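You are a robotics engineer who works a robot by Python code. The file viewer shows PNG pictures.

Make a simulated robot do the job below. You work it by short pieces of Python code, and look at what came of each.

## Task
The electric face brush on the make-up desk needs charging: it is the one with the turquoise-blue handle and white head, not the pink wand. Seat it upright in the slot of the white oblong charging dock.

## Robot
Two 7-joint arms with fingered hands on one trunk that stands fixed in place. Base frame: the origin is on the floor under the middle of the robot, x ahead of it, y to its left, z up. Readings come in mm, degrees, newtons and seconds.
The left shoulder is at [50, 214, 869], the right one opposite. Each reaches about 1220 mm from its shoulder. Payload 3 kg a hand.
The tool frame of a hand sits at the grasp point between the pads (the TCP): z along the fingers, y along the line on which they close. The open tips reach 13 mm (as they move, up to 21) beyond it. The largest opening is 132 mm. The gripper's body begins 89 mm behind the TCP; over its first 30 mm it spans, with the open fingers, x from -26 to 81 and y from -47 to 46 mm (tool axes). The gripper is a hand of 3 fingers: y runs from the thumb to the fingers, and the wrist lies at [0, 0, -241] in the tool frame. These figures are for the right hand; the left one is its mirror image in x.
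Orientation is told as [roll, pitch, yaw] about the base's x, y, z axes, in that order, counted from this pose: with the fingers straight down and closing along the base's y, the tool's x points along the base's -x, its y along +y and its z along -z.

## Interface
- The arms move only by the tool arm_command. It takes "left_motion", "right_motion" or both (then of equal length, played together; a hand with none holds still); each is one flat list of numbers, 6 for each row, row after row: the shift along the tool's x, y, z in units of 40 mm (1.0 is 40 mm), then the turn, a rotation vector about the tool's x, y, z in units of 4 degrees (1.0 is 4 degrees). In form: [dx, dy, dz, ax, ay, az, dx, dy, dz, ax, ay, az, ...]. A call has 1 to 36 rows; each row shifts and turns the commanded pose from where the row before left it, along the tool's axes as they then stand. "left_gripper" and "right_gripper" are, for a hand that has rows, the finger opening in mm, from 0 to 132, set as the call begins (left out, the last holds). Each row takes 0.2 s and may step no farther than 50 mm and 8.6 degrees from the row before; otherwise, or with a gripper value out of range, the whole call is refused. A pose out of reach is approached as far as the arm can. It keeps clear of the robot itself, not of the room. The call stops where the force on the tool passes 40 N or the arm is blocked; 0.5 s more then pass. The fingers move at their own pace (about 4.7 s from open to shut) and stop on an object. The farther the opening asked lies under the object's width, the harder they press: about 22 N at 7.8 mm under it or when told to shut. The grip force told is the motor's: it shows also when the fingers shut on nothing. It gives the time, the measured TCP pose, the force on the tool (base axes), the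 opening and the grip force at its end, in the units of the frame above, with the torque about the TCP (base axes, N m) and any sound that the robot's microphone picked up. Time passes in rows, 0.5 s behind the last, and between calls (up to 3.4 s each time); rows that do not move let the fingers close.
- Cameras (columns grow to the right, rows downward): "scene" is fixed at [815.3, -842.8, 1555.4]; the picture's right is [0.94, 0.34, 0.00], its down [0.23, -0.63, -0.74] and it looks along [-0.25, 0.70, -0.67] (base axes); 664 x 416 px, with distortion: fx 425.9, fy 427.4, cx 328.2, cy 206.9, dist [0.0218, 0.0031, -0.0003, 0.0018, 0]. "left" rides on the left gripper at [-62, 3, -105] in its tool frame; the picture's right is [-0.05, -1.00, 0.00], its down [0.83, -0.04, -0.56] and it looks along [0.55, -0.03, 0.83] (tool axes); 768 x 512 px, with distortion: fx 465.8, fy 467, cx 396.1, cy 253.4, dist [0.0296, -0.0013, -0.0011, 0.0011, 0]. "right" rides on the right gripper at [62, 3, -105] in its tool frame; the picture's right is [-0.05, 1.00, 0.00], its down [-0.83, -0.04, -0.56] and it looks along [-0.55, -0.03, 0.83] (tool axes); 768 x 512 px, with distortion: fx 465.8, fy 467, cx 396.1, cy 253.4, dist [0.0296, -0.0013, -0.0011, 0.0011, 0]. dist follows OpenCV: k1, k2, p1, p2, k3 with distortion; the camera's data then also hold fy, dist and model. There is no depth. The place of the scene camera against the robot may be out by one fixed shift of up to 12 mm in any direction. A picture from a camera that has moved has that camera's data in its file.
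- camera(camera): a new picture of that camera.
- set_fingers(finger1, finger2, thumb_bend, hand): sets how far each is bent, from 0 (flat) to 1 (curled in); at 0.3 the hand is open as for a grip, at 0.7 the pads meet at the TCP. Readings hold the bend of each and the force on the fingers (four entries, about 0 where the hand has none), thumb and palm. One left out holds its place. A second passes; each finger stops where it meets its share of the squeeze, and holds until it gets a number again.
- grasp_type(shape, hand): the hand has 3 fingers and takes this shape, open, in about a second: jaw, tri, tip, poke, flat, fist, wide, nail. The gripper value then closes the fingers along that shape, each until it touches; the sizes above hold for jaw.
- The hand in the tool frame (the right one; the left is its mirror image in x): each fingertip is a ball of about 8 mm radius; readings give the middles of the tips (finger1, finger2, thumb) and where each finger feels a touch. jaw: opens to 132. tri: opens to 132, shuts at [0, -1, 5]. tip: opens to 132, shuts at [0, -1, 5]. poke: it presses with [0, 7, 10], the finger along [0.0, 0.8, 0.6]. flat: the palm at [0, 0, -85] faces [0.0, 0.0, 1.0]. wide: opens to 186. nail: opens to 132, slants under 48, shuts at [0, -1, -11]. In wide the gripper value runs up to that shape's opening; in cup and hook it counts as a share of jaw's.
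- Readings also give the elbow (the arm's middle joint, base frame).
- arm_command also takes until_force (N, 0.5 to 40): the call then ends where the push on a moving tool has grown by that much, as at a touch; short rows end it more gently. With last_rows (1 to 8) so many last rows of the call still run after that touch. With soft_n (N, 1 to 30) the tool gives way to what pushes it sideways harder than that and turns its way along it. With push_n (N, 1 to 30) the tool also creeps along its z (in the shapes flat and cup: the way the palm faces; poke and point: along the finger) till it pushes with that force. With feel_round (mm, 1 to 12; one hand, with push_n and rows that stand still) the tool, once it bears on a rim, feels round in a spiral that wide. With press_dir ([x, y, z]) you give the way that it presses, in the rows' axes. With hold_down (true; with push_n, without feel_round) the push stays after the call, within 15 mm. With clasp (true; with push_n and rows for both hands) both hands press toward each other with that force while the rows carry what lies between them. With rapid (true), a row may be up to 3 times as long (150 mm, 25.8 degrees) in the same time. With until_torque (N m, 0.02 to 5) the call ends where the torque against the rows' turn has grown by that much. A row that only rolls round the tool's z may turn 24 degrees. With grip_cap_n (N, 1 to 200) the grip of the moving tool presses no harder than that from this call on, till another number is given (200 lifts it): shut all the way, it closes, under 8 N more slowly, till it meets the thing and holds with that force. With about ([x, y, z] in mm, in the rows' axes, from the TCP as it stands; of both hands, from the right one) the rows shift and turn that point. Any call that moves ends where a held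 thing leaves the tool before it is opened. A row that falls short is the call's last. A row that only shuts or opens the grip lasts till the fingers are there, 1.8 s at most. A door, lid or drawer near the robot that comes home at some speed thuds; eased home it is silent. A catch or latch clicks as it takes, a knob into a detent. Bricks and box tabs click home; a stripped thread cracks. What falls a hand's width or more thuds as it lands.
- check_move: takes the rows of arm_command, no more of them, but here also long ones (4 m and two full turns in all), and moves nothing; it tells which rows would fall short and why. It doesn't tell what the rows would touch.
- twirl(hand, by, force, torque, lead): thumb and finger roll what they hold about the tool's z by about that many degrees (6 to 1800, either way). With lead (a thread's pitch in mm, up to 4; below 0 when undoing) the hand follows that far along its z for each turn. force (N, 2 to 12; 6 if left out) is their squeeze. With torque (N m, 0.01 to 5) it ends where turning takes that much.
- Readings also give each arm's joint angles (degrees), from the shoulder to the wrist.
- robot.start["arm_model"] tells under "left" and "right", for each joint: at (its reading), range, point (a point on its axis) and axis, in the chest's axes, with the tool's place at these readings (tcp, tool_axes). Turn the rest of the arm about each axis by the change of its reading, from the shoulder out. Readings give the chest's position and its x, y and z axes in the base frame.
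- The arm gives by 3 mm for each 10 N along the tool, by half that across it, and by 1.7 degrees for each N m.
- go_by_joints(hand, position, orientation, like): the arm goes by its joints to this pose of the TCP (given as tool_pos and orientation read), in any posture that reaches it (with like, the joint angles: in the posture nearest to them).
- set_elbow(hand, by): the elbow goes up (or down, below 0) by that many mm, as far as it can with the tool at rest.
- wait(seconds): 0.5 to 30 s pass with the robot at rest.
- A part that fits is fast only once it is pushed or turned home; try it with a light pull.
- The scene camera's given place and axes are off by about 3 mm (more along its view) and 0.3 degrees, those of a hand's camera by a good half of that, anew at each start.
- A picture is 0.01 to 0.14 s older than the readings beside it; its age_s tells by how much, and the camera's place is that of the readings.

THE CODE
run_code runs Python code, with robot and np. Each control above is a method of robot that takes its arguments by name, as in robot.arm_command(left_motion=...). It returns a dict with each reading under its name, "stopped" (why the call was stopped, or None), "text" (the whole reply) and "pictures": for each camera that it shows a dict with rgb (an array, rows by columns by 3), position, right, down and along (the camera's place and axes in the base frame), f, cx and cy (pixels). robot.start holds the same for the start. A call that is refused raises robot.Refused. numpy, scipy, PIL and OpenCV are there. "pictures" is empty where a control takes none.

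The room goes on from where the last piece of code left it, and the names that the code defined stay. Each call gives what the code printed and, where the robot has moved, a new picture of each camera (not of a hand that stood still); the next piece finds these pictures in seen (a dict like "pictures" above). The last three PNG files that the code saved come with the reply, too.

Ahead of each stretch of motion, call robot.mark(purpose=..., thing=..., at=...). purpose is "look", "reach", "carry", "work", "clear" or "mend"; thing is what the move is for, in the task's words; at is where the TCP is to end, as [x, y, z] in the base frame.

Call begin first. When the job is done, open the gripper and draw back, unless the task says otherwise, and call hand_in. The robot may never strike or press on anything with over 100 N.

Request:
begin()

```text
The code runs in /workdir/runs/start0.
t: 0.0
left_tool_pos: [435.5, 33.9, 1171.6]
left_orientation: [0.0, 0.0, -22.1]
left_contact_force: [0.1, 0.2, 0.2]
left_wrist_torque: [-0.02, 0.0, 0.0]
left_opening: 131.7
left_finger_force: 0.0
left_shape: jaw
left_bend: [0.3, 0.3, 0.3]
left_finger forces: [0.0, 0.1, 0.0, 0.0, 0.0, 0.0]
left_fingertips: [[-11.8, 74.4, 5.2], [12.9, 73.5, 5.3], [-0.3, -75.3, 3.5]]
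left_joint angles: [-22.8, 1.6, -1.4, 19.4, 2.9, 32.6, 91.2]
left_elbow: [205.7, 134.0, 1488.4]
right_tool_pos: [458.2, -521.2, 1147.5]
right_orientation: [0.0, 0.0, -22.2]
right_contact_force: [-0.7, -0.2, 0.5]
right_wrist_torque: [-0.05, -0.03, 0.01]
right_opening: 131.7
right_finger_force: 0.1
right_shape: jaw
right_bend: [0.3, 0.3, 0.3]
right_finger forces: [0.1, 0.0, 0.0, 0.1, 0.1, 0.1]
right_fingertips: [[10.9, 74.2, 4.9], [-12.5, 73.9, 5.3], [-0.5, -75.2, 3.8]]
right_joint angles: [40.2, 5.9, -2.0, 16.0, 3.8, 32.8, -106.3]
right_elbow: [261.6, -367.9, 1463.5]
chest position: [-0.3, -0.8, 953.2]
chest axes: [[1.0, 0.0, 0.0], [0.0, 1.0, 0.0], [0.0, 0.0, 1.0]]
at 0 s; pictures: scene, right, left
```

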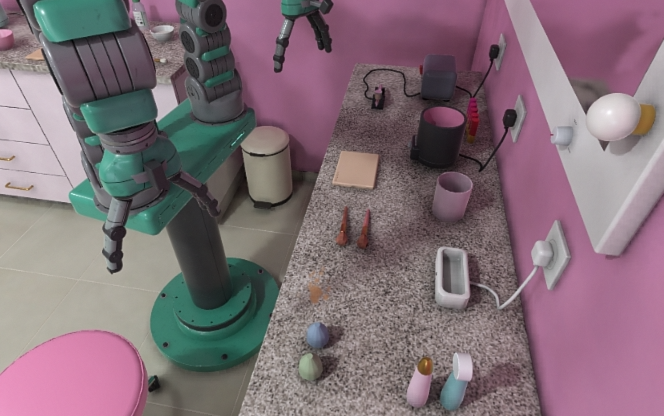

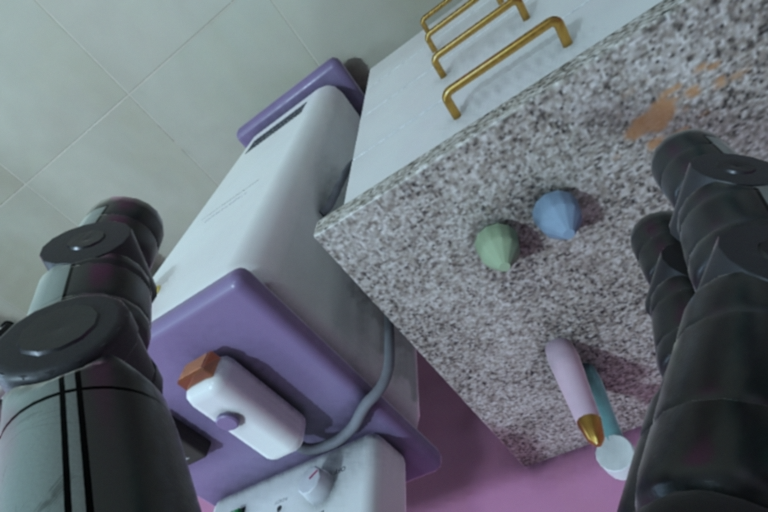

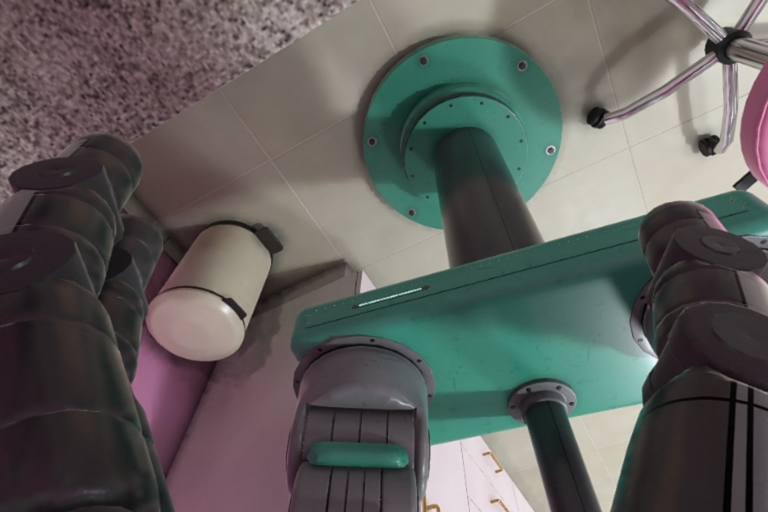

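```python
import cv2, json
from PIL import Image
s=robot.start
print(s.keys())
for k,v in s['pictures'].items():
    print(k,{a:b for a,b in v.items() if a!='rgb'})
print(s['arm_model'])
def crop(pic,x0,y0,x1,y1,k,name):
    im=pic['rgb'][y0:y1,x0:x1]
    Image.fromarray(cv2.resize(im,None,fx=k,fy=k,interpolation=cv2.INTER_CUBIC)).save(name)
P0=s['pictures']
crop(P0['scene'],390,330,500,416,8,'a.png')
crop(P0['scene'],410,230,520,325,8,'b.png')
crop(P0['right'],510,320,680,500,5,'c.png')
```

```text
dict_keys(['stopped', 'text', 't', 'left_tool_pos', 'left_orientation', 'left_contact_force', 'left_wrist_torque', 'left_opening', 'left_finger_force', 'left_shape', 'left_bend', 'left_finger forces', 'left_fingertips', 'left_joint angles', 'left_elbow', 'right_tool_pos', 'right_orientation', 'right_contact_force', 'right_wrist_torque', 'right_opening', 'right_finger_force', 'right_shape', 'right_bend', 'right_finger forces', 'right_fingertips', 'right_joint angles', 'right_elbow', 'chest position', 'chest axes', 'pictures', 'arm_model'])
scene {'position': array([ 815.3, -842.8, 1555.4]), 'right': array([0.9414, 0.3372, 0.    ]), 'down': array([ 0.2259, -0.6305, -0.7426]), 'along': array([-0.2504,  0.6991, -0.6698]), 'f': 425.9, 'cx': 328.2, 'cy': 206.9, 'fy': 427.4, 'dist': array([ 0.0218,  0.0031, -0.0003,  0.0018,  0.    ]), 'model': 'radial', 'age_s': 0.114}
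right {'position': array([ 402.1, -496.1, 1251.6]), 'right': array([0.4254, 0.9049, 0.001 ]), 'down': array([ 0.7523, -0.3543,  0.5554]), 'along': array([ 0.5029, -0.2356, -0.8316]), 'f': 465.8, 'cx': 396.1, 'cy': 253.4, 'fy': 467.0, 'dist': array([ 0.0296, -0.0013, -0.0011,  0.0011,  0.    ]), 'model': 'radial', 'age_s': 0.11}
left {'position': array([ 492.3,   14.1, 1278.5]), 'right': array([-3.288e-01, -9.444e-01,  4.000e-04]), 'down': array([-0.785 ,  0.2735,  0.5558]), 'along': array([-0.5251,  0.1824, -0.8312]), 'f': 465.8, 'cx': 396.1, 'cy': 253.4, 'fy': 467.0, 'dist': array([ 0.0296, -0.0013, -0.0011,  0.0011,  0.    ]), 'model': 'radial', 'age_s': 0.101}
{'left': {'at': [-22.8, 1.56, -1.42, 19.4, 2.86, 32.57, 91.25], 'range': [[-141.0, 141.0], [-24.0, 37.0], [-36.0, 36.0], [-17.0, 37.0], [-164.0, 164.0], [-39.0, 39.0], [-172.0, 172.0]], 'point': [[50.0, 213.8, -85.0], [55.7, 211.4, 151.4], [66.4, 204.8, 302.4], [206.1, 132.9, 536.2], [275.0, 103.0, 546.4], [435.0, 33.8, 459.4], [435.0, 33.8, 399.4]], 'axis': [[0.0, 0.0, 1.0], [1.1623, 2.7657, 0.0], [-1.8376, 0.7723, 0.1636], [1.5628, 3.6768, 0.1976], [-0.9094, 0.3937, -0.1338], [1.192, 2.753, 0.0], [0.0002, -0.0001, 1.0]], 'slides': [False, False, False, False, False, False, False], 'tcp': [435.0, 33.8, 218.0], 'tool_axes': [[-0.9261, 0.3773, 0.0002], [0.3773, 0.9261, 0.0], [-0.0002, 0.0001, -1.0]]}, 'right': {'at': [40.23, 5.93, -1.96, 15.97, 3.78, 32.76, -106.32], 'range': [[-141.0, 141.0], [-24.0, 37.0], [-36.0, 36.0], [-17.0, 37.0], [-164.0, 164.0], [-39.0, 39.0], [-172.0, 172.0]], 'point': [[50.0, -213.7, -85.0], [67.9, -228.9, 149.5], [104.9, -256.8, 293.7], [263.0, -366.9, 508.4], [321.7, -413.6, 519.4], [458.4, -522.3, 433.7], [458.4, -522.3, 373.7]], 'axis': [[0.0, 0.0, -1.0], [1.9377, 2.2903, 0.0], [1.4538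, -1.23, -0.611], [2.5137, 3.1005, -0.2606], [0.7746, -0.6158, 0.1442], [1.867, 2.3482, 0.0], [0.0, 0.0, -1.0]], 'slides': [False, False, False, False, False, False, False], 'tcp': [458.4, -522.3, 192.4], 'tool_axes': [[-0.9261, 0.3773, 0.0], [0.3773, 0.9261, 0.0], [0.0, 0.0, -1.0]]}}
at 0 s; pictures: a.png, b.png, c.png
```

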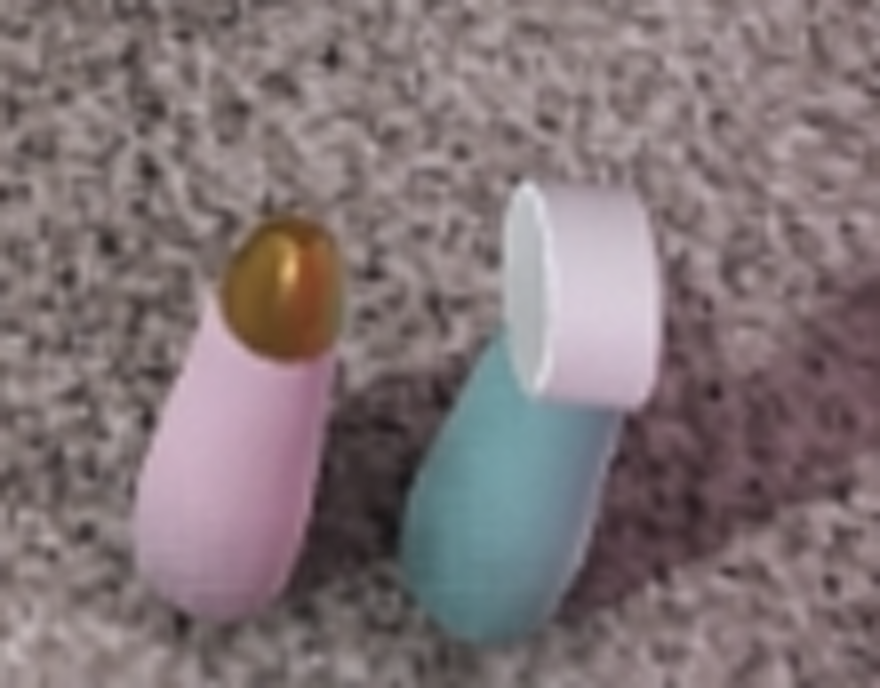

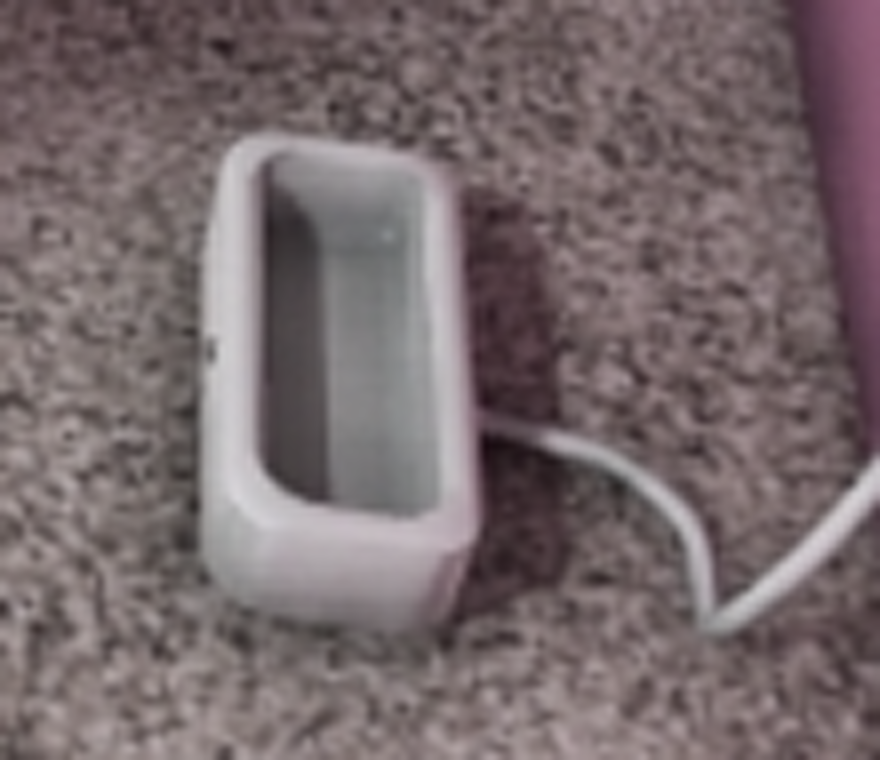

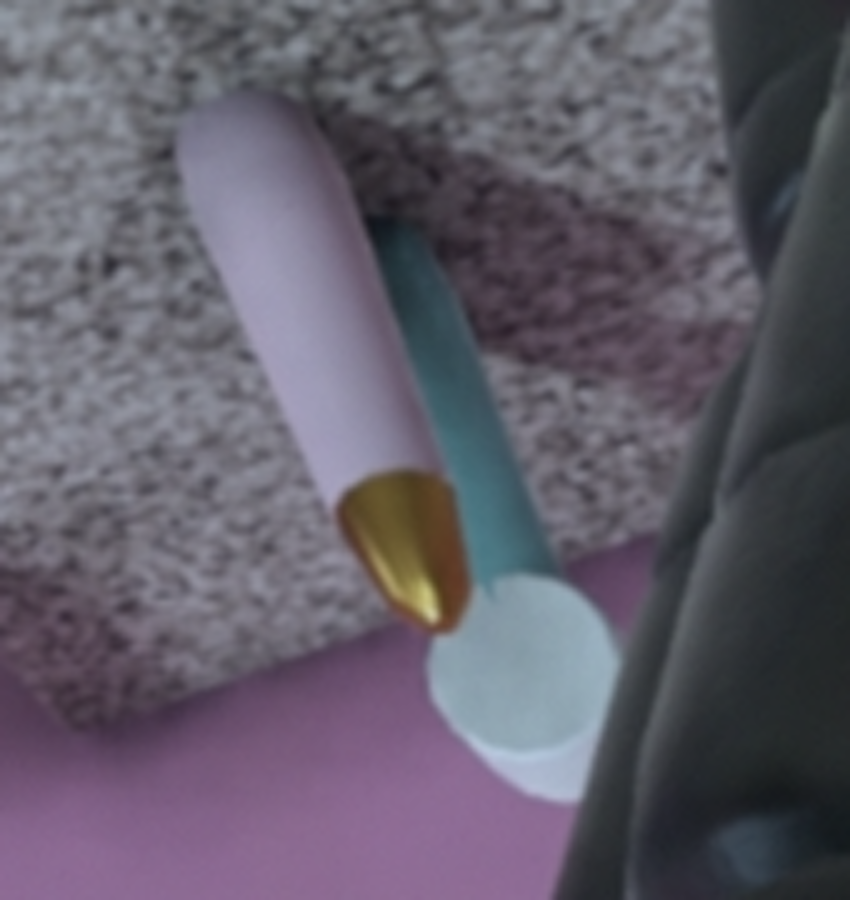

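```python
def ray(p,u,v):
    K=np.array([[p['f'],0,p['cx']],[0,p['fy'],p['cy']],[0,0,1.]])
    x,y=cv2.undistortPoints(np.array([[[u,v]]],float),K,np.array(p['dist'],float))[0,0]
    d=x*np.array(p['right'])+y*np.array(p['down'])+np.array(p['along'])
    return np.array(p['position'],float),d/np.linalg.norm(d)
def proj(p,X):
    X=np.atleast_2d(np.array(X,float))
    R=np.array([p['right'],p['down'],p['along']])
    c=(X-np.array(p['position']))@R.T
    K=np.array([[p['f'],0,p['cx']],[0,p['fy'],p['cy']],[0,0,1.]])
    return cv2.projectPoints(c,np.zeros(3),np.zeros(3),K,np.array(p['dist'],float))[0][:,0]
def tri(*obs):
    A=np.zeros((3,3));b=np.zeros(3);rs=[]
    for p,u,v in obs:
        o,d=ray(p,u,v);M=np.eye(3)-np.outer(d,d);A+=M;b+=M@o;rs.append((o,M))
    X=np.linalg.solve(A,b)
    return X.round(1),[round(float(np.linalg.norm(M@(X-o))),1) for o,M in rs]
def onz(p,u,v,z):
    o,d=ray(p,u,v);return (o+d*(z-o[2])/d[2]).round(1)
S=P0['scene'];R0=P0['right']
print('wand tip',tri((S,390+290/8,330+235/8),(R0,510+440/5,320+625/5)))
print('head face c',tri((S,390+528/8,330+290/8),(R0,510+523/5,320+662/5)))
print('green tip',tri((S,310,355),(R0,505,270)))
print('green c',tri((S,310.5,367),(R0,497.5,246)))
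print('blue c',tri((S,317.5,336),(R0,557,214)))
print('spot',tri((S,316,293),(R0,655,117)))
crop(S,230,250,370,416,6,'a.png')
crop(R0,300,0,768,300,2,'b.png')
crop(S,330,30,664,416,3,'c.png')
```

```text
wand tip (array([ 844.8, -496.1,  978.1]), [4.6, 4.6])
head face c (array([ 888.1, -483.3,  963.4]), [4.5, 4.5])
green tip (array([ 667.4, -513.8,  907. ]), [2.4, 2.4])
green c (array([ 667.3, -513.6,  867.2]), [2.7, 2.7])
blue c (array([ 657.4, -453. ,  865.7]), [3.5, 3.5])
spot (array([ 614.3, -350. ,  843.2]), [3.3, 3.3])
at 0 s; pictures: a.png, b.png, c.png
```

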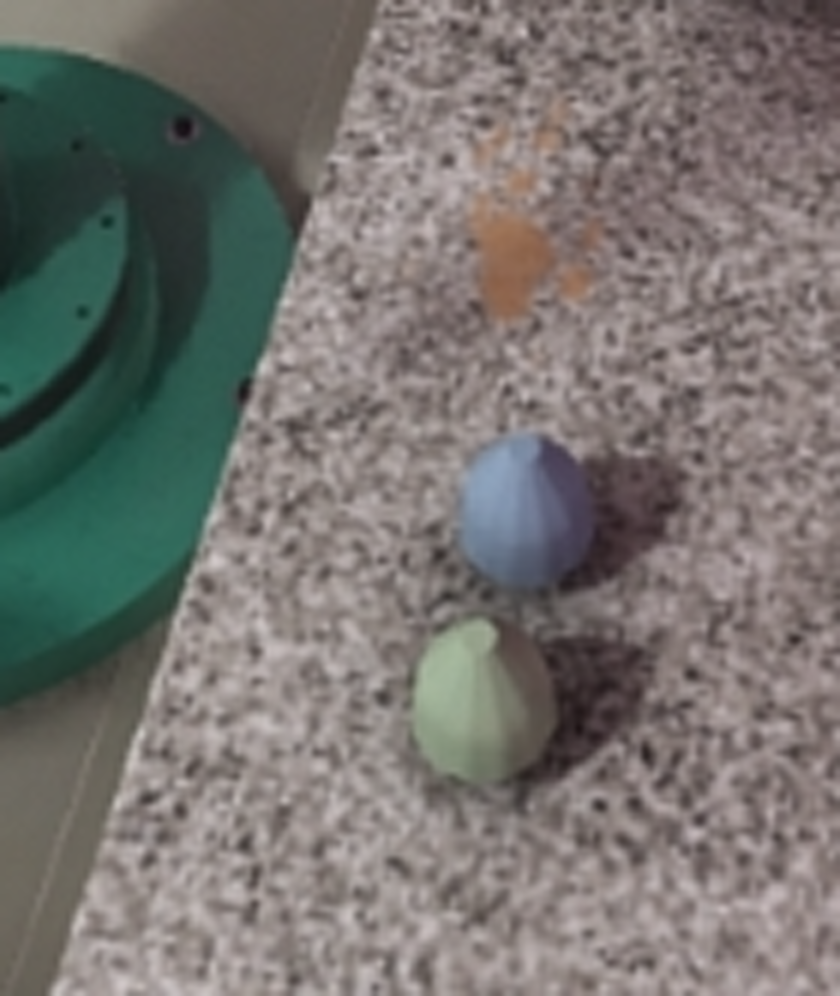

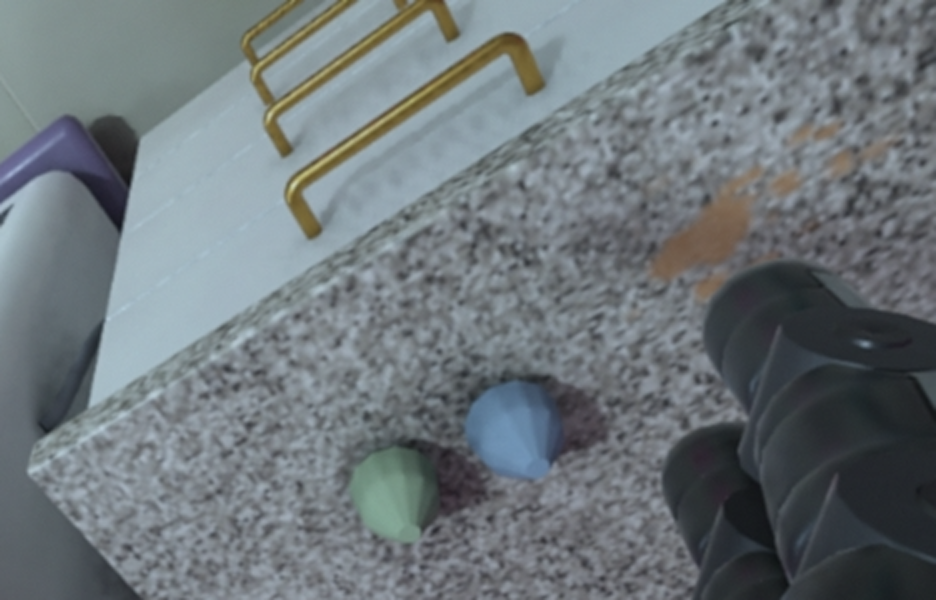

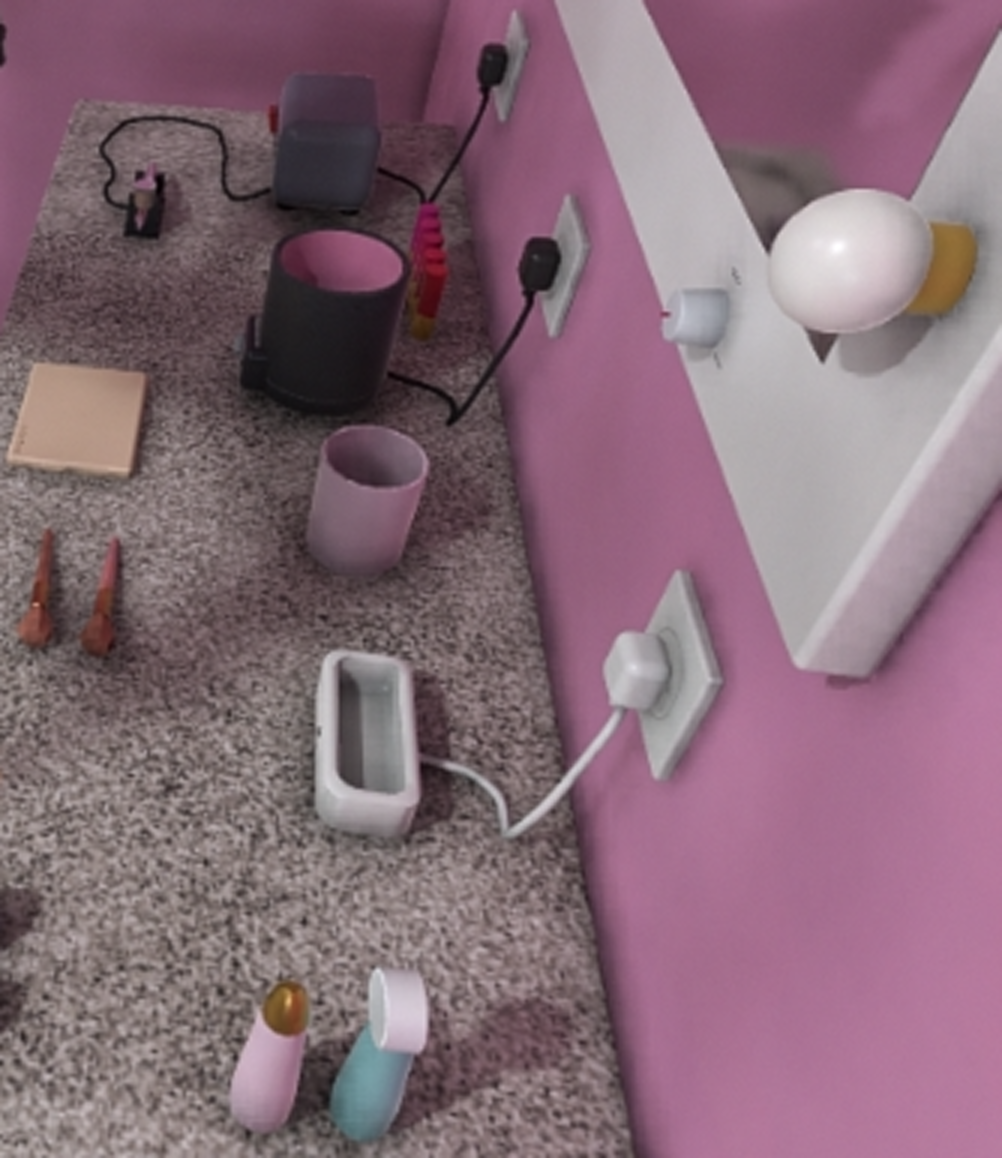

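```python
print('small spot',tri((S,230+576/6,250+283/6),(R0,300+712/2,287/2)))
print('spot2',tri((S,230+522/6,250+181/6),(R0,300+786/2,183/2)))
print('spot3',tri((S,230+549/6,250+138/6),(R0,300+843/2,163/2)))
Z=845
print('front edge',onz(S,230+375/6,250,Z),onz(S,230+55/6,250+990/6,Z),onz(S,330+78/3,30+100/3,Z))
print('back edge',onz(S,330+635/3,30+1155/3,Z),onz(S,330+540/3,30+620/3,Z),onz(S,330+457/3,30+128/3,Z))
print('R: corner',onz(R0,314,235,Z),onz(R0,527,465,Z),onz(R0,640,427,Z))
for z in (875,885,895):
  print('dock top inner',z,[onz(S,410+u/8,230+v/8,z) for u,v in [(262,152),(425,165),(445,520),(258,495)]])
print('dock bottom',[onz(S,410+u/8,230+v/8,Z) for u,v in [(205,570),(270,618),(420,635),(460,600)]])
print('brush base',onz(S,390+480/8,330+645/8,Z),'wand base',onz(S,390+210/8,330+622/8,Z))
# top view rectified
def top(p,z,x0,x1,y0,y1,k):
    xs=np.arange(x1,x0,-1/k);ys=np.arange(y1,y0,-1/k)
    X,Y=np.meshgrid(xs,ys,indexing='ij')
    uv=proj(p,np.c_[X.ravel(),Y.ravel(),np.full(X.size,z)]).reshape(*X.shape,2).astype(np.float32)
    return cv2.remap(p['rgb'],uv[...,0],uv[...,1],cv2.INTER_CUBIC)
Image.fromarray(top(S,845,550,1050,-650,-50,1.5)).save('a.png')
Image.fromarray(top(R0,845,550,1050,-650,-50,1.5)).save('b.png')
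```

```text
small spot (array([ 637.7, -353.9,  845.7]), [3.8, 3.8])
spot2 (array([ 604.9, -319.5,  844.7]), [3.5, 3.5])
spot3 (array([ 606.9, -297.8,  844. ]), [3.6, 3.6])
front edge [ 522.9 -263.5  845. ] [ 582.6 -619.7  845. ] [368.3 729.6 845. ]
back edge [1039.  -453.7  845. ] [977.4 -56.4 845. ] [843.2 806.  845. ]
R: corner [ 591.8 -677.6  845. ] [1073.3 -596.1  845. ] [1050.4 -430.   845. ]
dock top inner 875 [array([ 837.4, -176.3,  875. ]), array([ 878.9, -166.4,  875. ]), array([ 896.6, -281.8,  875. ]), array([ 853.2, -289.7,  875. ])]
dock top inner 885 [array([ 837.1, -186.1,  885. ]), array([ 877.9, -176.3,  885. ]), array([ 895.4, -290.1,  885. ]), array([ 852.6, -297.9,  885. ])]
dock top inner 895 [array([ 836.8, -195.9,  895. ]), array([ 877. , -186.2,  895. ]), array([ 894.2, -298.3,  895. ]), array([ 852., -306.,  895.])]
dock bottom [array([ 845.8, -292.8,  845. ]), array([ 863.1, -301.6,  845. ]), array([ 898.2, -294.1,  845. ]), array([ 906.2, -280.3,  845. ])]
brush base [ 901.  -497.5  845. ] wand base [ 848.9 -511.8  845. ]
at 0 s; pictures: a.png, b.png
```

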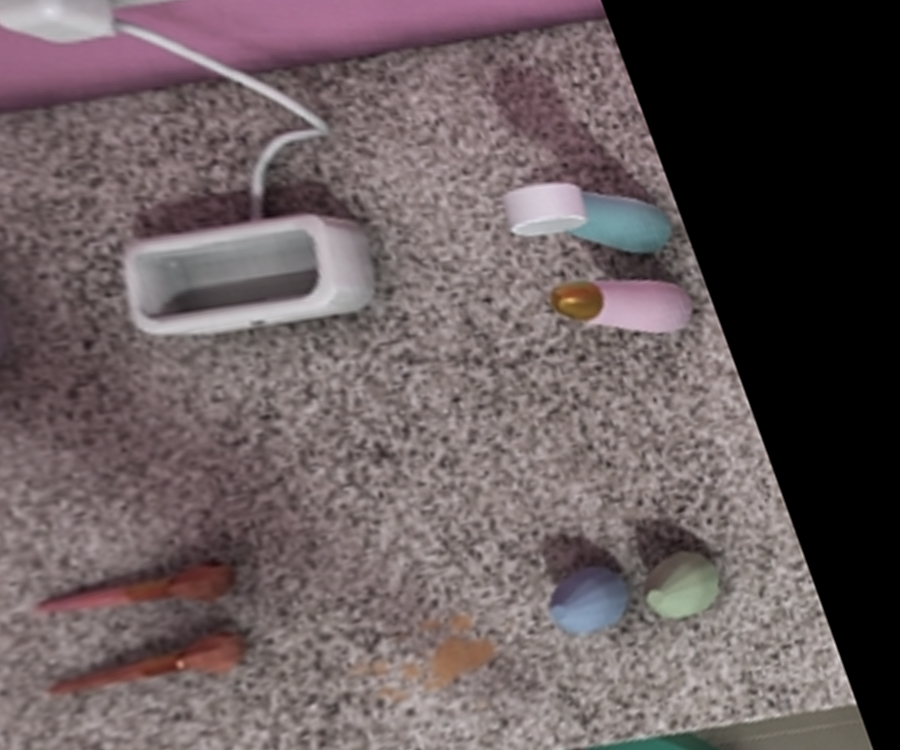

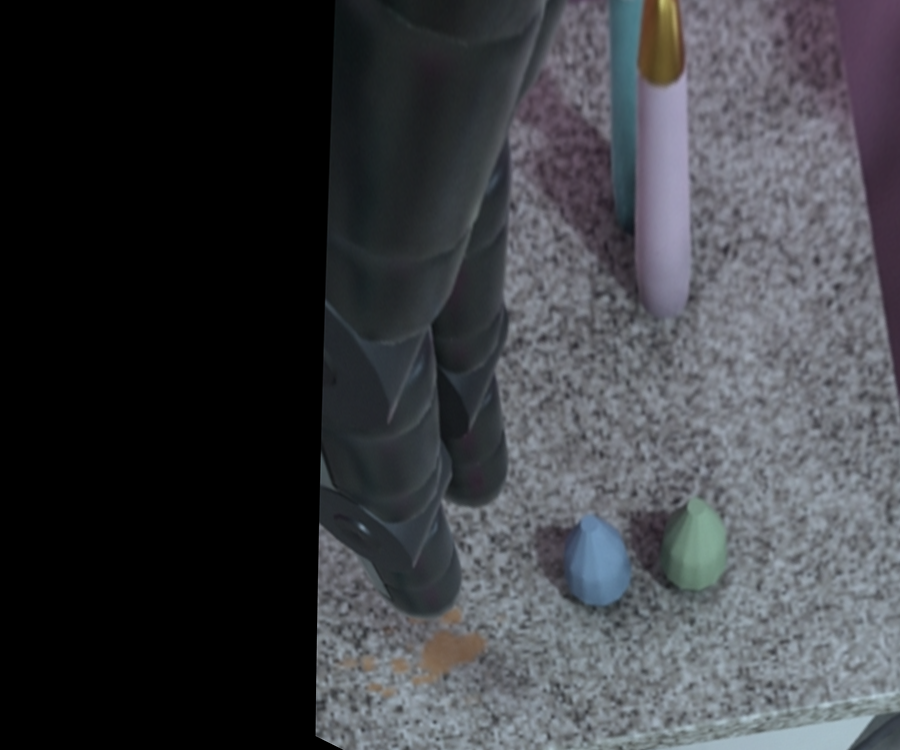

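```python
from scipy.spatial.transform import Rotation as Rot, Slerp
RB=np.diag([-1.,1,-1])
def o2R(o): return Rot.from_euler('xyz',o,degrees=True).as_matrix()@RB
def R2o(R): return Rot.from_matrix(R@RB).as_euler('xyz',degrees=True)
def aim(az,p):
    a,p=np.radians([az,p])
    z=np.array([np.cos(p)*np.cos(a),np.cos(p)*np.sin(a),-np.sin(p)])
    x=np.array([np.sin(p)*np.cos(a),np.sin(p)*np.sin(a),np.cos(p)])
    return np.c_[x,np.cross(z,x),z]
def torows(p0,R0_,poses):
    rows=[]
    for p,R in poses:
        rows+=list(R0_.T@(np.array(p)-p0)/40)+list(np.degrees(Rot.from_matrix(R0_.T@R).as_rotvec())/4)
        p0=np.array(p,float);R0_=R
    return [float(x) for x in rows]
cp=np.array(s['right_tool_pos']);cR=o2R(s['right_orientation'])
for az,p in [(9,20),(9,30),(9,40),(9,50),(-5,50),(-15,60),(9,89)]:
    R=aim(az,p)
    mid=(np.array([600,-500,1150.]),Rot.from_rotvec([0,-.4,0]).as_matrix()@o2R([0,0,-100]))
    mid2=(np.array([600,-500,1150.]),Rot.from_rotvec([0,-.4,0]).as_matrix()@o2R([0,0,80]))
    for m in (mid,mid2):
        g=np.array([900,-482,960.])
        r=robot.check_move(right_motion=torows(cp,cR,[m,(g-R[:,2]*120+[0,0,40],R),(g,R)]))
        print(az,p,r['text'])
# mirror
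def onwall(u,v,off=0):
    n=np.array([np.cos(np.radians(9)),np.sin(np.radians(9)),0]);o,d=ray(S,u,v)
    t=(n@np.array([1039,-453.7,0])-off-n@o)/(n@d);return (o+t*d).round()
print(onwall(620,255),onwall(596,252,25),onwall(562,136,40),onwall(614,117,70),onwall(542,253,25))
```

```text
9 20 every row is in reach
right fingertips at the last pose, as now bent (base frame): [[920.0, -554.0, 968.0], [912.0, -556.0, 946.0], [892.0, -408.0, 957.0]]
9 20 right hand would fall short: row 2, 3 (row 2: joint 3, 7 at its end (1 is at the shoulder); short by 215.0 mm and 113.0 degrees; another posture of the arm reaches the last pose)
right fingertips at the last pose, as now bent (base frame): [[921.0, -555.0, 968.0], [912.0, -556.0, 946.0], [892.0, -408.0, 957.0]]
9 30 every row is in reach
right fingertips at the last pose, as now bent (base frame): [[922.0, -554.0, 967.0], [910.0, -556.0, 946.0], [892.0, -408.0, 957.0]]
9 30 right hand would fall short: row 2, 3 (row 2: joint 3, 7 at its end (1 is at the shoulder); short by 213.0 mm and 110.0 degrees; another posture of the arm reaches the last pose)
right fingertips at the last pose, as now bent (base frame): [[922.0, -554.0, 967.0], [910.0, -556.0, 946.0], [892.0, -408.0, 957.0]]
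9 40 every row is in reach
right fingertips at the last pose, as now bent (base frame): [[923.0, -554.0, 965.0], [908.0, -557.0, 946.0], [891.0, -408.0, 956.0]]
9 40 right hand would fall short: row 2, 3 (row 2: joint 3, 6, 7 at its end (1 is at the shoulder); short by 210.0 mm and 104.0 degrees; another posture of the arm reaches the last pose)
right fingertips at the last pose, as now bent (base frame): [[923.0, -554.0, 965.0], [908.0, -557.0, 946.0], [892.0, -408.0, 956.0]]
9 50 every row is in reach
right fingertips at the last pose, as now bent (base frame): [[924.0, -554.0, 963.0], [906.0, -557.0, 947.0], [891.0, -408.0, 956.0]]
9 50 right hand would fall short: row 2, 3 (row 2: joint 3, 6, 7 at its end (1 is at the shoulder); short by 218.0 mm and 103.0 degrees; another posture of the arm reaches the last pose)
right fingertips at the last pose, as now bent (base frame): [[924.0, -554.0, 963.0], [906.0, -557.0, 947.0], [891.0, -408.0, 956.0]]
-5 50 every row is in reach
right fingertips at the last pose, as now bent (base frame): [[906.0, -558.0, 963.0], [888.0, -556.0, 947.0], [909.0, -408.0, 956.0]]
-5 50 right hand would fall short: row 2, 3 (row 2: joint 3, 6, 7 at its end (1 is at the shoulder); short by 217.0 mm and 91.0 degrees; another posture of the arm reaches the last pose)
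right fingertips at the last pose, as now bent (base frame): [[906.0, -558.0, 963.0], [888.0, -556.0, 947.0], [909.0, -408.0, 956.0]]
-15 60 every row is in reach
right fingertips at the last pose, as now bent (base frame): [[894.0, -558.0, 960.0], [873.0, -552.0, 948.0], [922.0, -411.0, 955.0]]
-15 60 right hand would fall short: row 2, 3 (row 2: joint 3, 6, 7 at its end (1 is at the shoulder); short by 232.0 mm and 81.0 degrees; another posture of the arm reaches the last pose)
right fingertips at the last pose, as now bent (base frame): [[894.0, -558.0, 960.0], [874.0, -552.0, 948.0], [922.0, -411.0, 955.0]]
9 89 right hand would fall short: row 2, 3 (row 2: joint 6 at its end (1 is at the shoulder); short by 149.0 mm and 37.0 degrees; no clear posture reaches the last pose from here; it does with the tool turned by [5.0, -30.0, 0.0] degrees about the base axes)
right fingertips at the last pose, as now bent (base frame): [[924.0, -554.0, 954.0], [900.0, -558.0, 953.0], [889.0, -409.0, 955.0]]
9 89 right hand would fall short: row 2, 3 (row 2: joint 3, 6, 7 at its end (1 is at the shoulder); short by 287.0 mm and 106.0 degrees; no clear posture reaches the last pose from here; it does with the tool turned by [5.0, -30.0, 0.0] degrees about the base axes)
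right fingertips at the last pose, as now bent (base frame): [[924.0, -554.0, 954.0], [900.0, -558.0, 953.0], [889.0, -409.0, 955.0]]
[1030. -395. 1162.] [1005. -397. 1160.] [ 960. -208. 1203.] [ 957. -384. 1331.] [ 986. -279. 1027.]
at 0 s; pictures: scene
```

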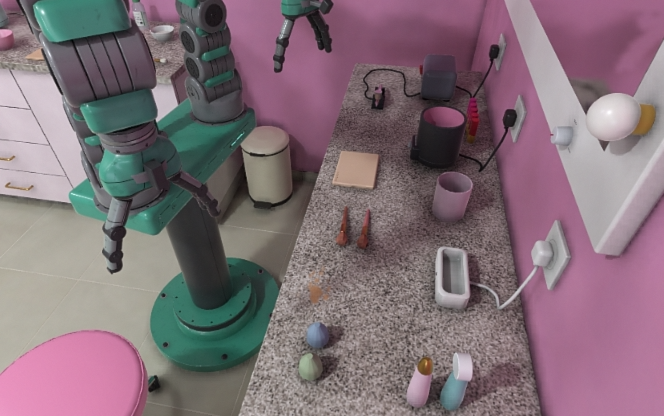

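```python
def ease(n):
    t=np.arange(1,n+1)/n
    v=np.minimum(1,np.minimum(np.arange(1,n+1),np.arange(n,0,-1))/max(1,n/5));return np.cumsum(v)/v.sum()
def line(p0,R0_,p1,R1,n):
    sl=Slerp([0,1],Rot.from_matrix([R0_,R1]))
    return [(p0+(np.array(p1)-p0)*u,sl(min(u,1)).as_matrix()) for u in ease(n)]
RG=aim(9,25)
pre=np.array([800,-498,1035.])
poses=line(cp,cR,pre,RG,25)
rows=torows(cp,cR,poses)
A=np.array(rows).reshape(-1,6);print(np.linalg.norm(A[:,:3],axis=1).max()*40,np.linalg.norm(A[:,3:],axis=1).max()*4)
c=robot.check_move(right_motion=rows);print(c['text'])
if 'every row is in reach' in c['text']:
    robot.mark(purpose='reach',thing='electric face brush',at=pre.tolist())
    r=robot.arm_command(right_motion=rows,right_gripper=78)
    print(r['text']);cp,cR=pre,RG
```

```text
17.170726684543276 7.322950252529164
every row is in reach
right fingertips at the last pose, as now bent (base frame): [[821.0, -570.0, 1042.0], [811.0, -572.0, 1020.0], [792.0, -424.0, 1032.0]]
t: 5.5
left_tool_pos: [435.5, 33.8, 1171.5]
left_orientation: [0.0, 0.0, -22.1]
left_contact_force: [-0.2, 0.6, 0.9]
left_wrist_torque: [-0.01, -0.04, 0.01]
left_opening: 131.7
left_finger_force: 0.1
left_shape: jaw
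left_bend: [0.3, 0.3, 0.3]
left_finger forces: [0.0, 0.1, 0.1, 0.0, 0.0, 0.0]
left_fingertips: [[-11.8, 74.4, 5.2], [12.9, 73.5, 5.3], [-0.3, -75.3, 3.5]]
left_joint angles: [-22.8, 1.6, -1.4, 19.4, 2.9, 32.6, 91.2]
left_elbow: [205.7, 134.0, 1488.4]
right_tool_pos: [800.9, -498.0, 1033.4]
right_orientation: [-0.6, 65.1, -171.7]
right_contact_force: [-0.1, -0.9, -0.2]
right_wrist_torque: [0.01, -0.03, 0.0]
right_opening: 77.3
right_finger_force: 0.1
right_shape: jaw
right_bend: [0.47, 0.47, 0.47]
right_finger forces: [0.0, 0.0, 0.0, 0.1, 0.1, 0.0]
right_fingertips: [[12.1, 45.8, 5.3], [-11.8, 46.0, 5.5], [0.4, -48.2, 4.4]]
right_joint angles: [13.0, 11.3, 23.1, 21.0, 51.2, 8.1, -16.9]
right_elbow: [333.1, -486.0, 1273.3]
right joints allow a turn about the tool's z of: [200.0, -180.0]
chest position: [-0.3, -0.8, 953.2]
chest axes: [[1.0, -0.0001, 0.0], [0.0001, 1.0, 0.0], [0.0, 0.0, 1.0]]
at 6 s; pictures: scene, right
```

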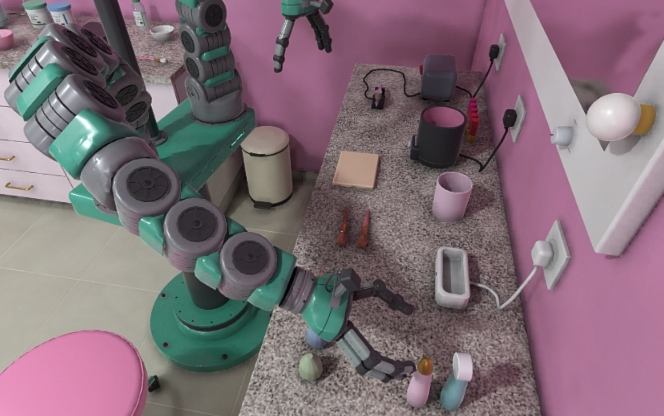

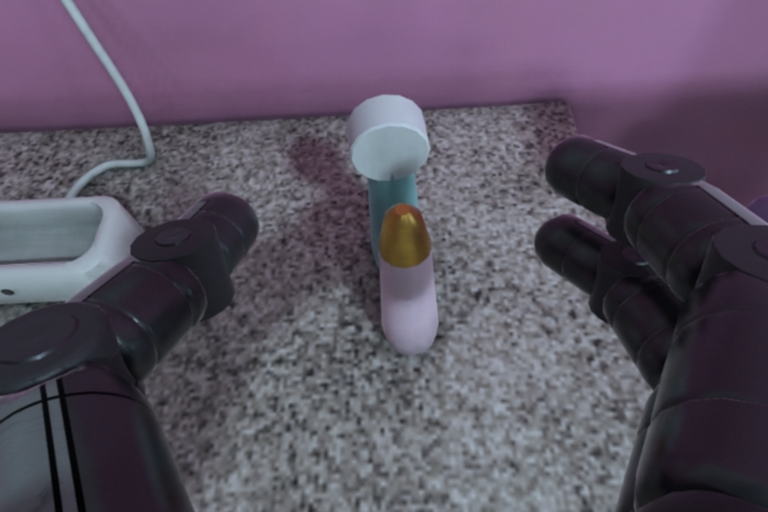

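```python
R1=seen['right'];S1=seen['scene']
print({a:b for a,b in R1.items() if a!='rgb'})
crop(R1,330,80,460,280,5,'a.png')
crop(R1,0,170,180,320,5,'b.png')
crop(S1,340,260,490,416,6,'c.png')
```

```text
{'position': array([ 731.2, -513.4, 1132.1]), 'right': array([ 0.1331, -0.9898, -0.0518]), 'down': array([-0.8488, -0.0869, -0.5216]), 'along': array([ 0.5118,  0.1135, -0.8516]), 'f': 465.8, 'cx': 396.1, 'cy': 253.4, 'fy': 467.0, 'dist': array([ 0.0296, -0.0013, -0.0011,  0.0011,  0.    ]), 'model': 'radial', 'age_s': 0.103}
at 6 s; pictures: a.png, b.png, c.png
```

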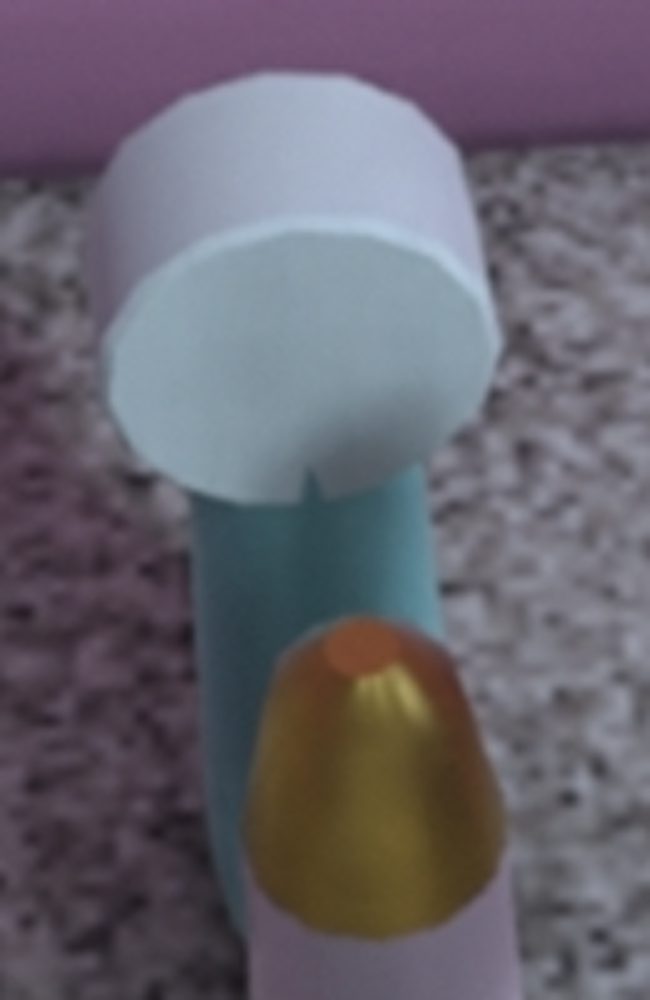

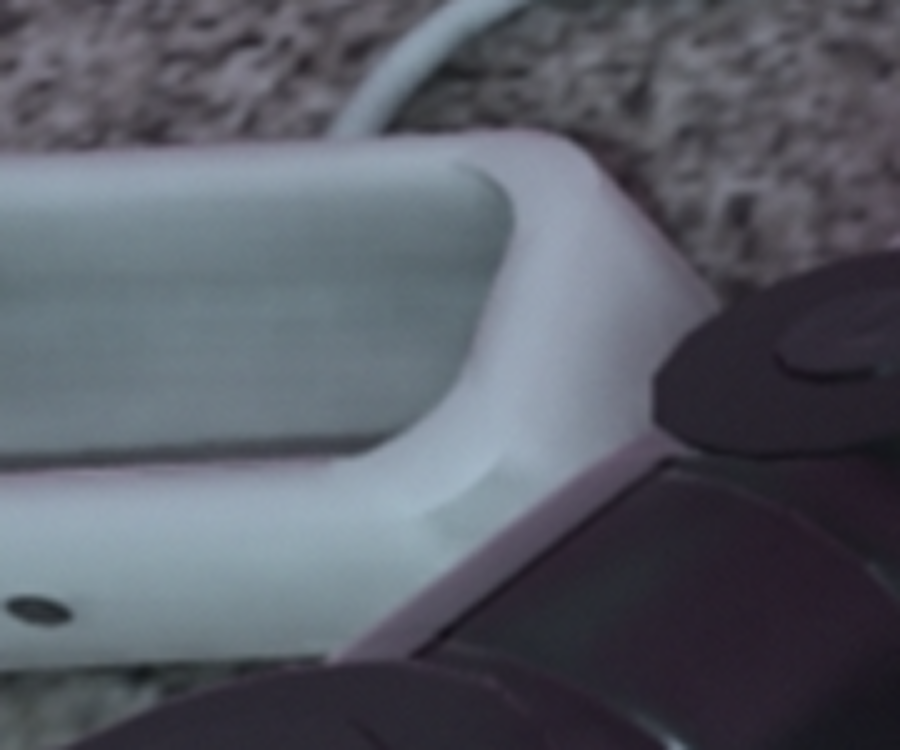

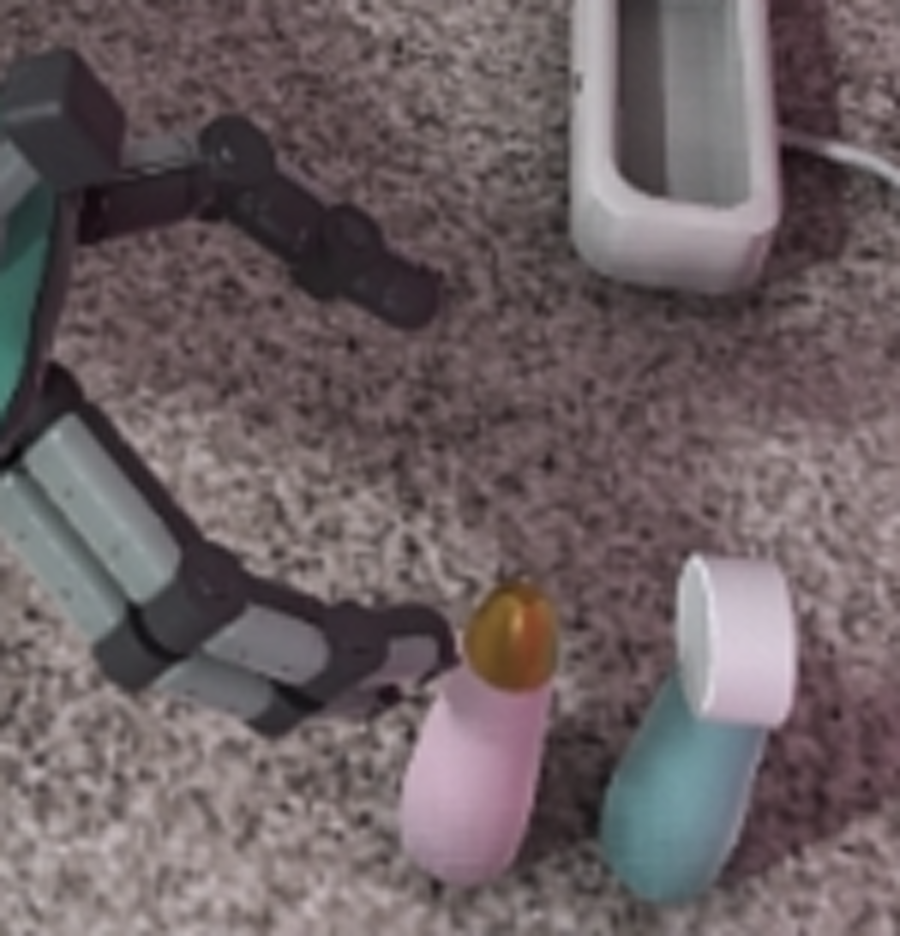

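```python
from scipy.optimize import least_squares
r1=r
tp=np.array(r['right_tool_pos']);tR=o2R(r['right_orientation'])
tips=[tp+tR@np.array(t) for t in r['right_fingertips']]
print('tips scene pred',(proj(S1,tips)-[340,260])*6,'hand',proj(R1,tips))
pts={
'wand':[(S,390+292/8,330+232/8),(R0,510+441/5,320+627/5),(R1,330+361/5,80+648/5)],
'face':[(S,390+528/8,330+290/8),(R0,510+524/5,320+664/5),(R1,330+302/5,80+366/5)],
'led':[(S,410+210/8,230+351/8),(R1,38/5,170+610/5)],
'cord':[(S,410+713/8,230+625/8),(R1,151,161)],
'corner':[(R0,527,465),(R1,566,99)],
's1':[(S,230+576/6,250+283/6),(R0,300+712/2,287/2)],
's2':[(S,230+522/6,250+181/6),(R0,300+786/2,183/2)],
's3':[(S,230+549/6,250+138/6),(R0,300+843/2,163/2)],
'gt':[(S,230+483/6,250+633/6),(R0,300+411/2,533/2)],
'bt':[(S,230+532/6,250+446/6),(R0,300+539/2,468/2)],
}
for k,v in pts.items(): print(k,tri(*v))
print('hand only',tri(*pts['wand'][1:]),tri(*pts['face'][1:]))
def corr(p,q):
    sc=p['f']<440;x=q[:6] if sc else q[6:12]
    M=np.array([p['right'],p['down'],p['along']]).T
    M2=M@Rot.from_rotvec(np.radians(x[3:])).as_matrix()
    n=dict(p);n['position']=np.array(p['position'])+M@x[:3];n['right'],n['down'],n['along']=M2.T;return n
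names=list(pts)
def res(q):
    e=list(q[:3]/7)+list(q[3:6]/.3)+list(q[6:9]/1.7)+list(q[9:12]/.2)
    for i,k in enumerate(names):
        for p,u,v in pts[k]: e+=list((proj(corr(p,q),q[12+3*i:15+3*i])[0]-[u,v])/.7)
    e+=list((proj(corr(S1,q),tips[2])[0]-[340+408/6,260+296/6])/.7)
    e+=list((proj(corr(S1,q),tips[0])[0]-[340+418/6,260+642/6])/.7)
    for t,uv in zip(tips,[(579,170),(565,243),(227,224)]): e+=list((proj(corr(R1,q),t)[0]-uv)/3)
    return np.array(e)
sol=least_squares(res,np.r_[np.zeros(12),np.concatenate([tri(*pts[k])[0] for k in names])])
Q=sol.x[:12];print(Q.round(2),sol.cost)
for i,k in enumerate(names):print(k,sol.x[12+3*i:15+3*i].round(1))
print(sol.fun.round(1))
```

```text
tips scene pred [[410.78235715 574.11854374]
 [353.60235343 616.93121256]
 [400.90189941 239.53258189]] hand [[572.33249677 157.7431926 ]
 [559.139292   238.35858217]
 [214.80633429 217.16411937]]
wand (array([ 845. , -494.6,  978.1]), [5.2, 3.7, 2.1])
face (array([ 888.3, -482.4,  963.6]), [5.5, 3.8, 1.8])
led (array([ 833.3, -241.2,  873.2]), [5.2, 5.2])
cord (array([ 962.9, -270.3,  855.3]), [3.7, 3.7])
corner (array([1067.6, -597.6,  849.8]), [2.8, 2.8])
s1 (array([ 637.7, -353.9,  845.7]), [3.8, 3.8])
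s2 (array([ 604.9, -319.5,  844.7]), [3.5, 3.5])
s3 (array([ 606.9, -297.8,  844. ]), [3.6, 3.6])
gt (array([ 667.4, -512.3,  902.5]), [2.2, 2.2])
bt (array([ 659. , -451.5,  900.7]), [2.5, 2.5])
hand only (array([ 840.7, -492.9,  983.9]), [0.5, 0.5]) (array([ 884.8, -480.6,  968.4]), [0.9, 0.9])
[ 1.260e+00 -1.749e+01 -1.980e+00 -3.500e-01 -3.900e-01 -6.000e-02
 -1.730e+00 -2.200e+00 -2.490e+00 -3.800e-01  3.000e-02 -1.000e-02] 19.3673457472598
wand [ 839.1 -492.3  987.6]
face [ 881.5 -480.5  973.1]
led [ 828.3 -240.5  882.4]
cord [ 956.2 -271.   864.9]
corner [1057.8 -596.2  859.5]
s1 [ 631.6 -355.6  859.7]
s2 [ 599.1 -322.7  859.3]
s3 [ 601.1 -301.3  858.5]
gt [ 660.7 -510.7  914.1]
bt [ 652.3 -451.2  912.7]
[ 0.2 -2.5 -0.3 -1.2 -1.3 -0.2 -1.  -1.3 -1.5 -1.9  0.1 -0.1  0.6 -0.4
  1.3 -0.   0.7  0.4 -0.1 -0.3 -0.1 -0.3  0.1 -0.2 -0.1 -0.4  0.1  0.
 -0.2  1.4 -0.5 -0.2 -1.2  0.9 -0.8  0.2  0.1 -0.2 -0.1 -0.  -0.1  0.2
  0.1  0.  -0.1  0.2  0.1  0.  -0.8  0.7  0.6  0.1 -0.8  0.9  0.6  0.1
  0.7 -0.5  0.4 -1.3 -1.2 -1.6 -1.   0.1 -0.9 -0.4]
at 6 s; pictures: none, as the robot has not moved
```

```python
c=robot.camera(camera='right');print(c['text']);R1b=c['pictures']['right'];print({a:b for a,b in R1b.items() if a!='rgb'})
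def toolfrom(p):
    # tool pose from hand camera data
    Mc=np.array([R0['right'],R0['down'],R0['along']]).T;Rt=o2R(s['right_orientation'])
    E=Rt.T@Mc; t=Rt.T@(R0['position']-np.array(s['right_tool_pos']))
    M=np.array([p['right'],p['down'],p['along']]).T
    R=Rot.from_matrix(M@E.T).as_matrix();return p['position']-R@t,R
tp,tR=toolfrom(R1b);print(tp,R2o(tR))
tips=[tp+tR@np.array(t) for t in [[12,46,5.3],[-12,46,5.3],[0,-48,4.2]]]
def ov(pic,box,k,name,balls=(),curves=()):
    x0,y0,x1,y1=box
    im=cv2.resize(pic['rgb'][y0:y1,x0:x1],None,fx=k,fy=k,interpolation=cv2.INTER_CUBIC)
    im=(255*(im/255.)**.7).astype(np.uint8)
    T=lambda X:((proj(pic,X)-[x0,y0]+.5)*k-.5)
    for X,rad in balls:
        d=(np.array(X)-pic['position'])@pic['along']
        cv2.circle(im,tuple(int(round(a)) for a in T(X)[0]),int(rad/d*pic['f']*k),(255,255,0),1)
    for C in curves: cv2.polylines(im,[T(C).round().astype(np.int32)],False,(255,0,0),1)
    Image.fromarray(im).save(name)
ov(S1,(340,260,490,416),6,'a.png',[(t,8) for t in tips])
ov(R1b,(150,80,650,330),2,'b.png',[(t,8) for t in tips])
ts=[np.array(s[h+'_tool_pos'])+o2R(s[h+'_orientation'])@np.array(t) for h in('left','right') for t in s[h+'_fingertips']]
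ov(S,(80,20,360,300),4,'c.png',[(t,8) for t in ts])
```

```text
taken
{'position': array([ 731.2, -513.4, 1132.1]), 'right': array([ 0.1331, -0.9898, -0.0518]), 'down': array([-0.8488, -0.0869, -0.5216]), 'along': array([ 0.5118,  0.1135, -0.8516]), 'f': 465.8, 'cx': 396.1, 'cy': 253.4, 'fy': 467.0, 'dist': array([ 0.0296, -0.0013, -0.0011,  0.0011,  0.    ]), 'model': 'radial', 'age_s': 0.103}
[ 798.80876345 -500.16735098 1032.76228257] [  -0.686695     65.26183152 -171.6630735 ]
at 6 s; pictures: a.png, b.png, c.png
```

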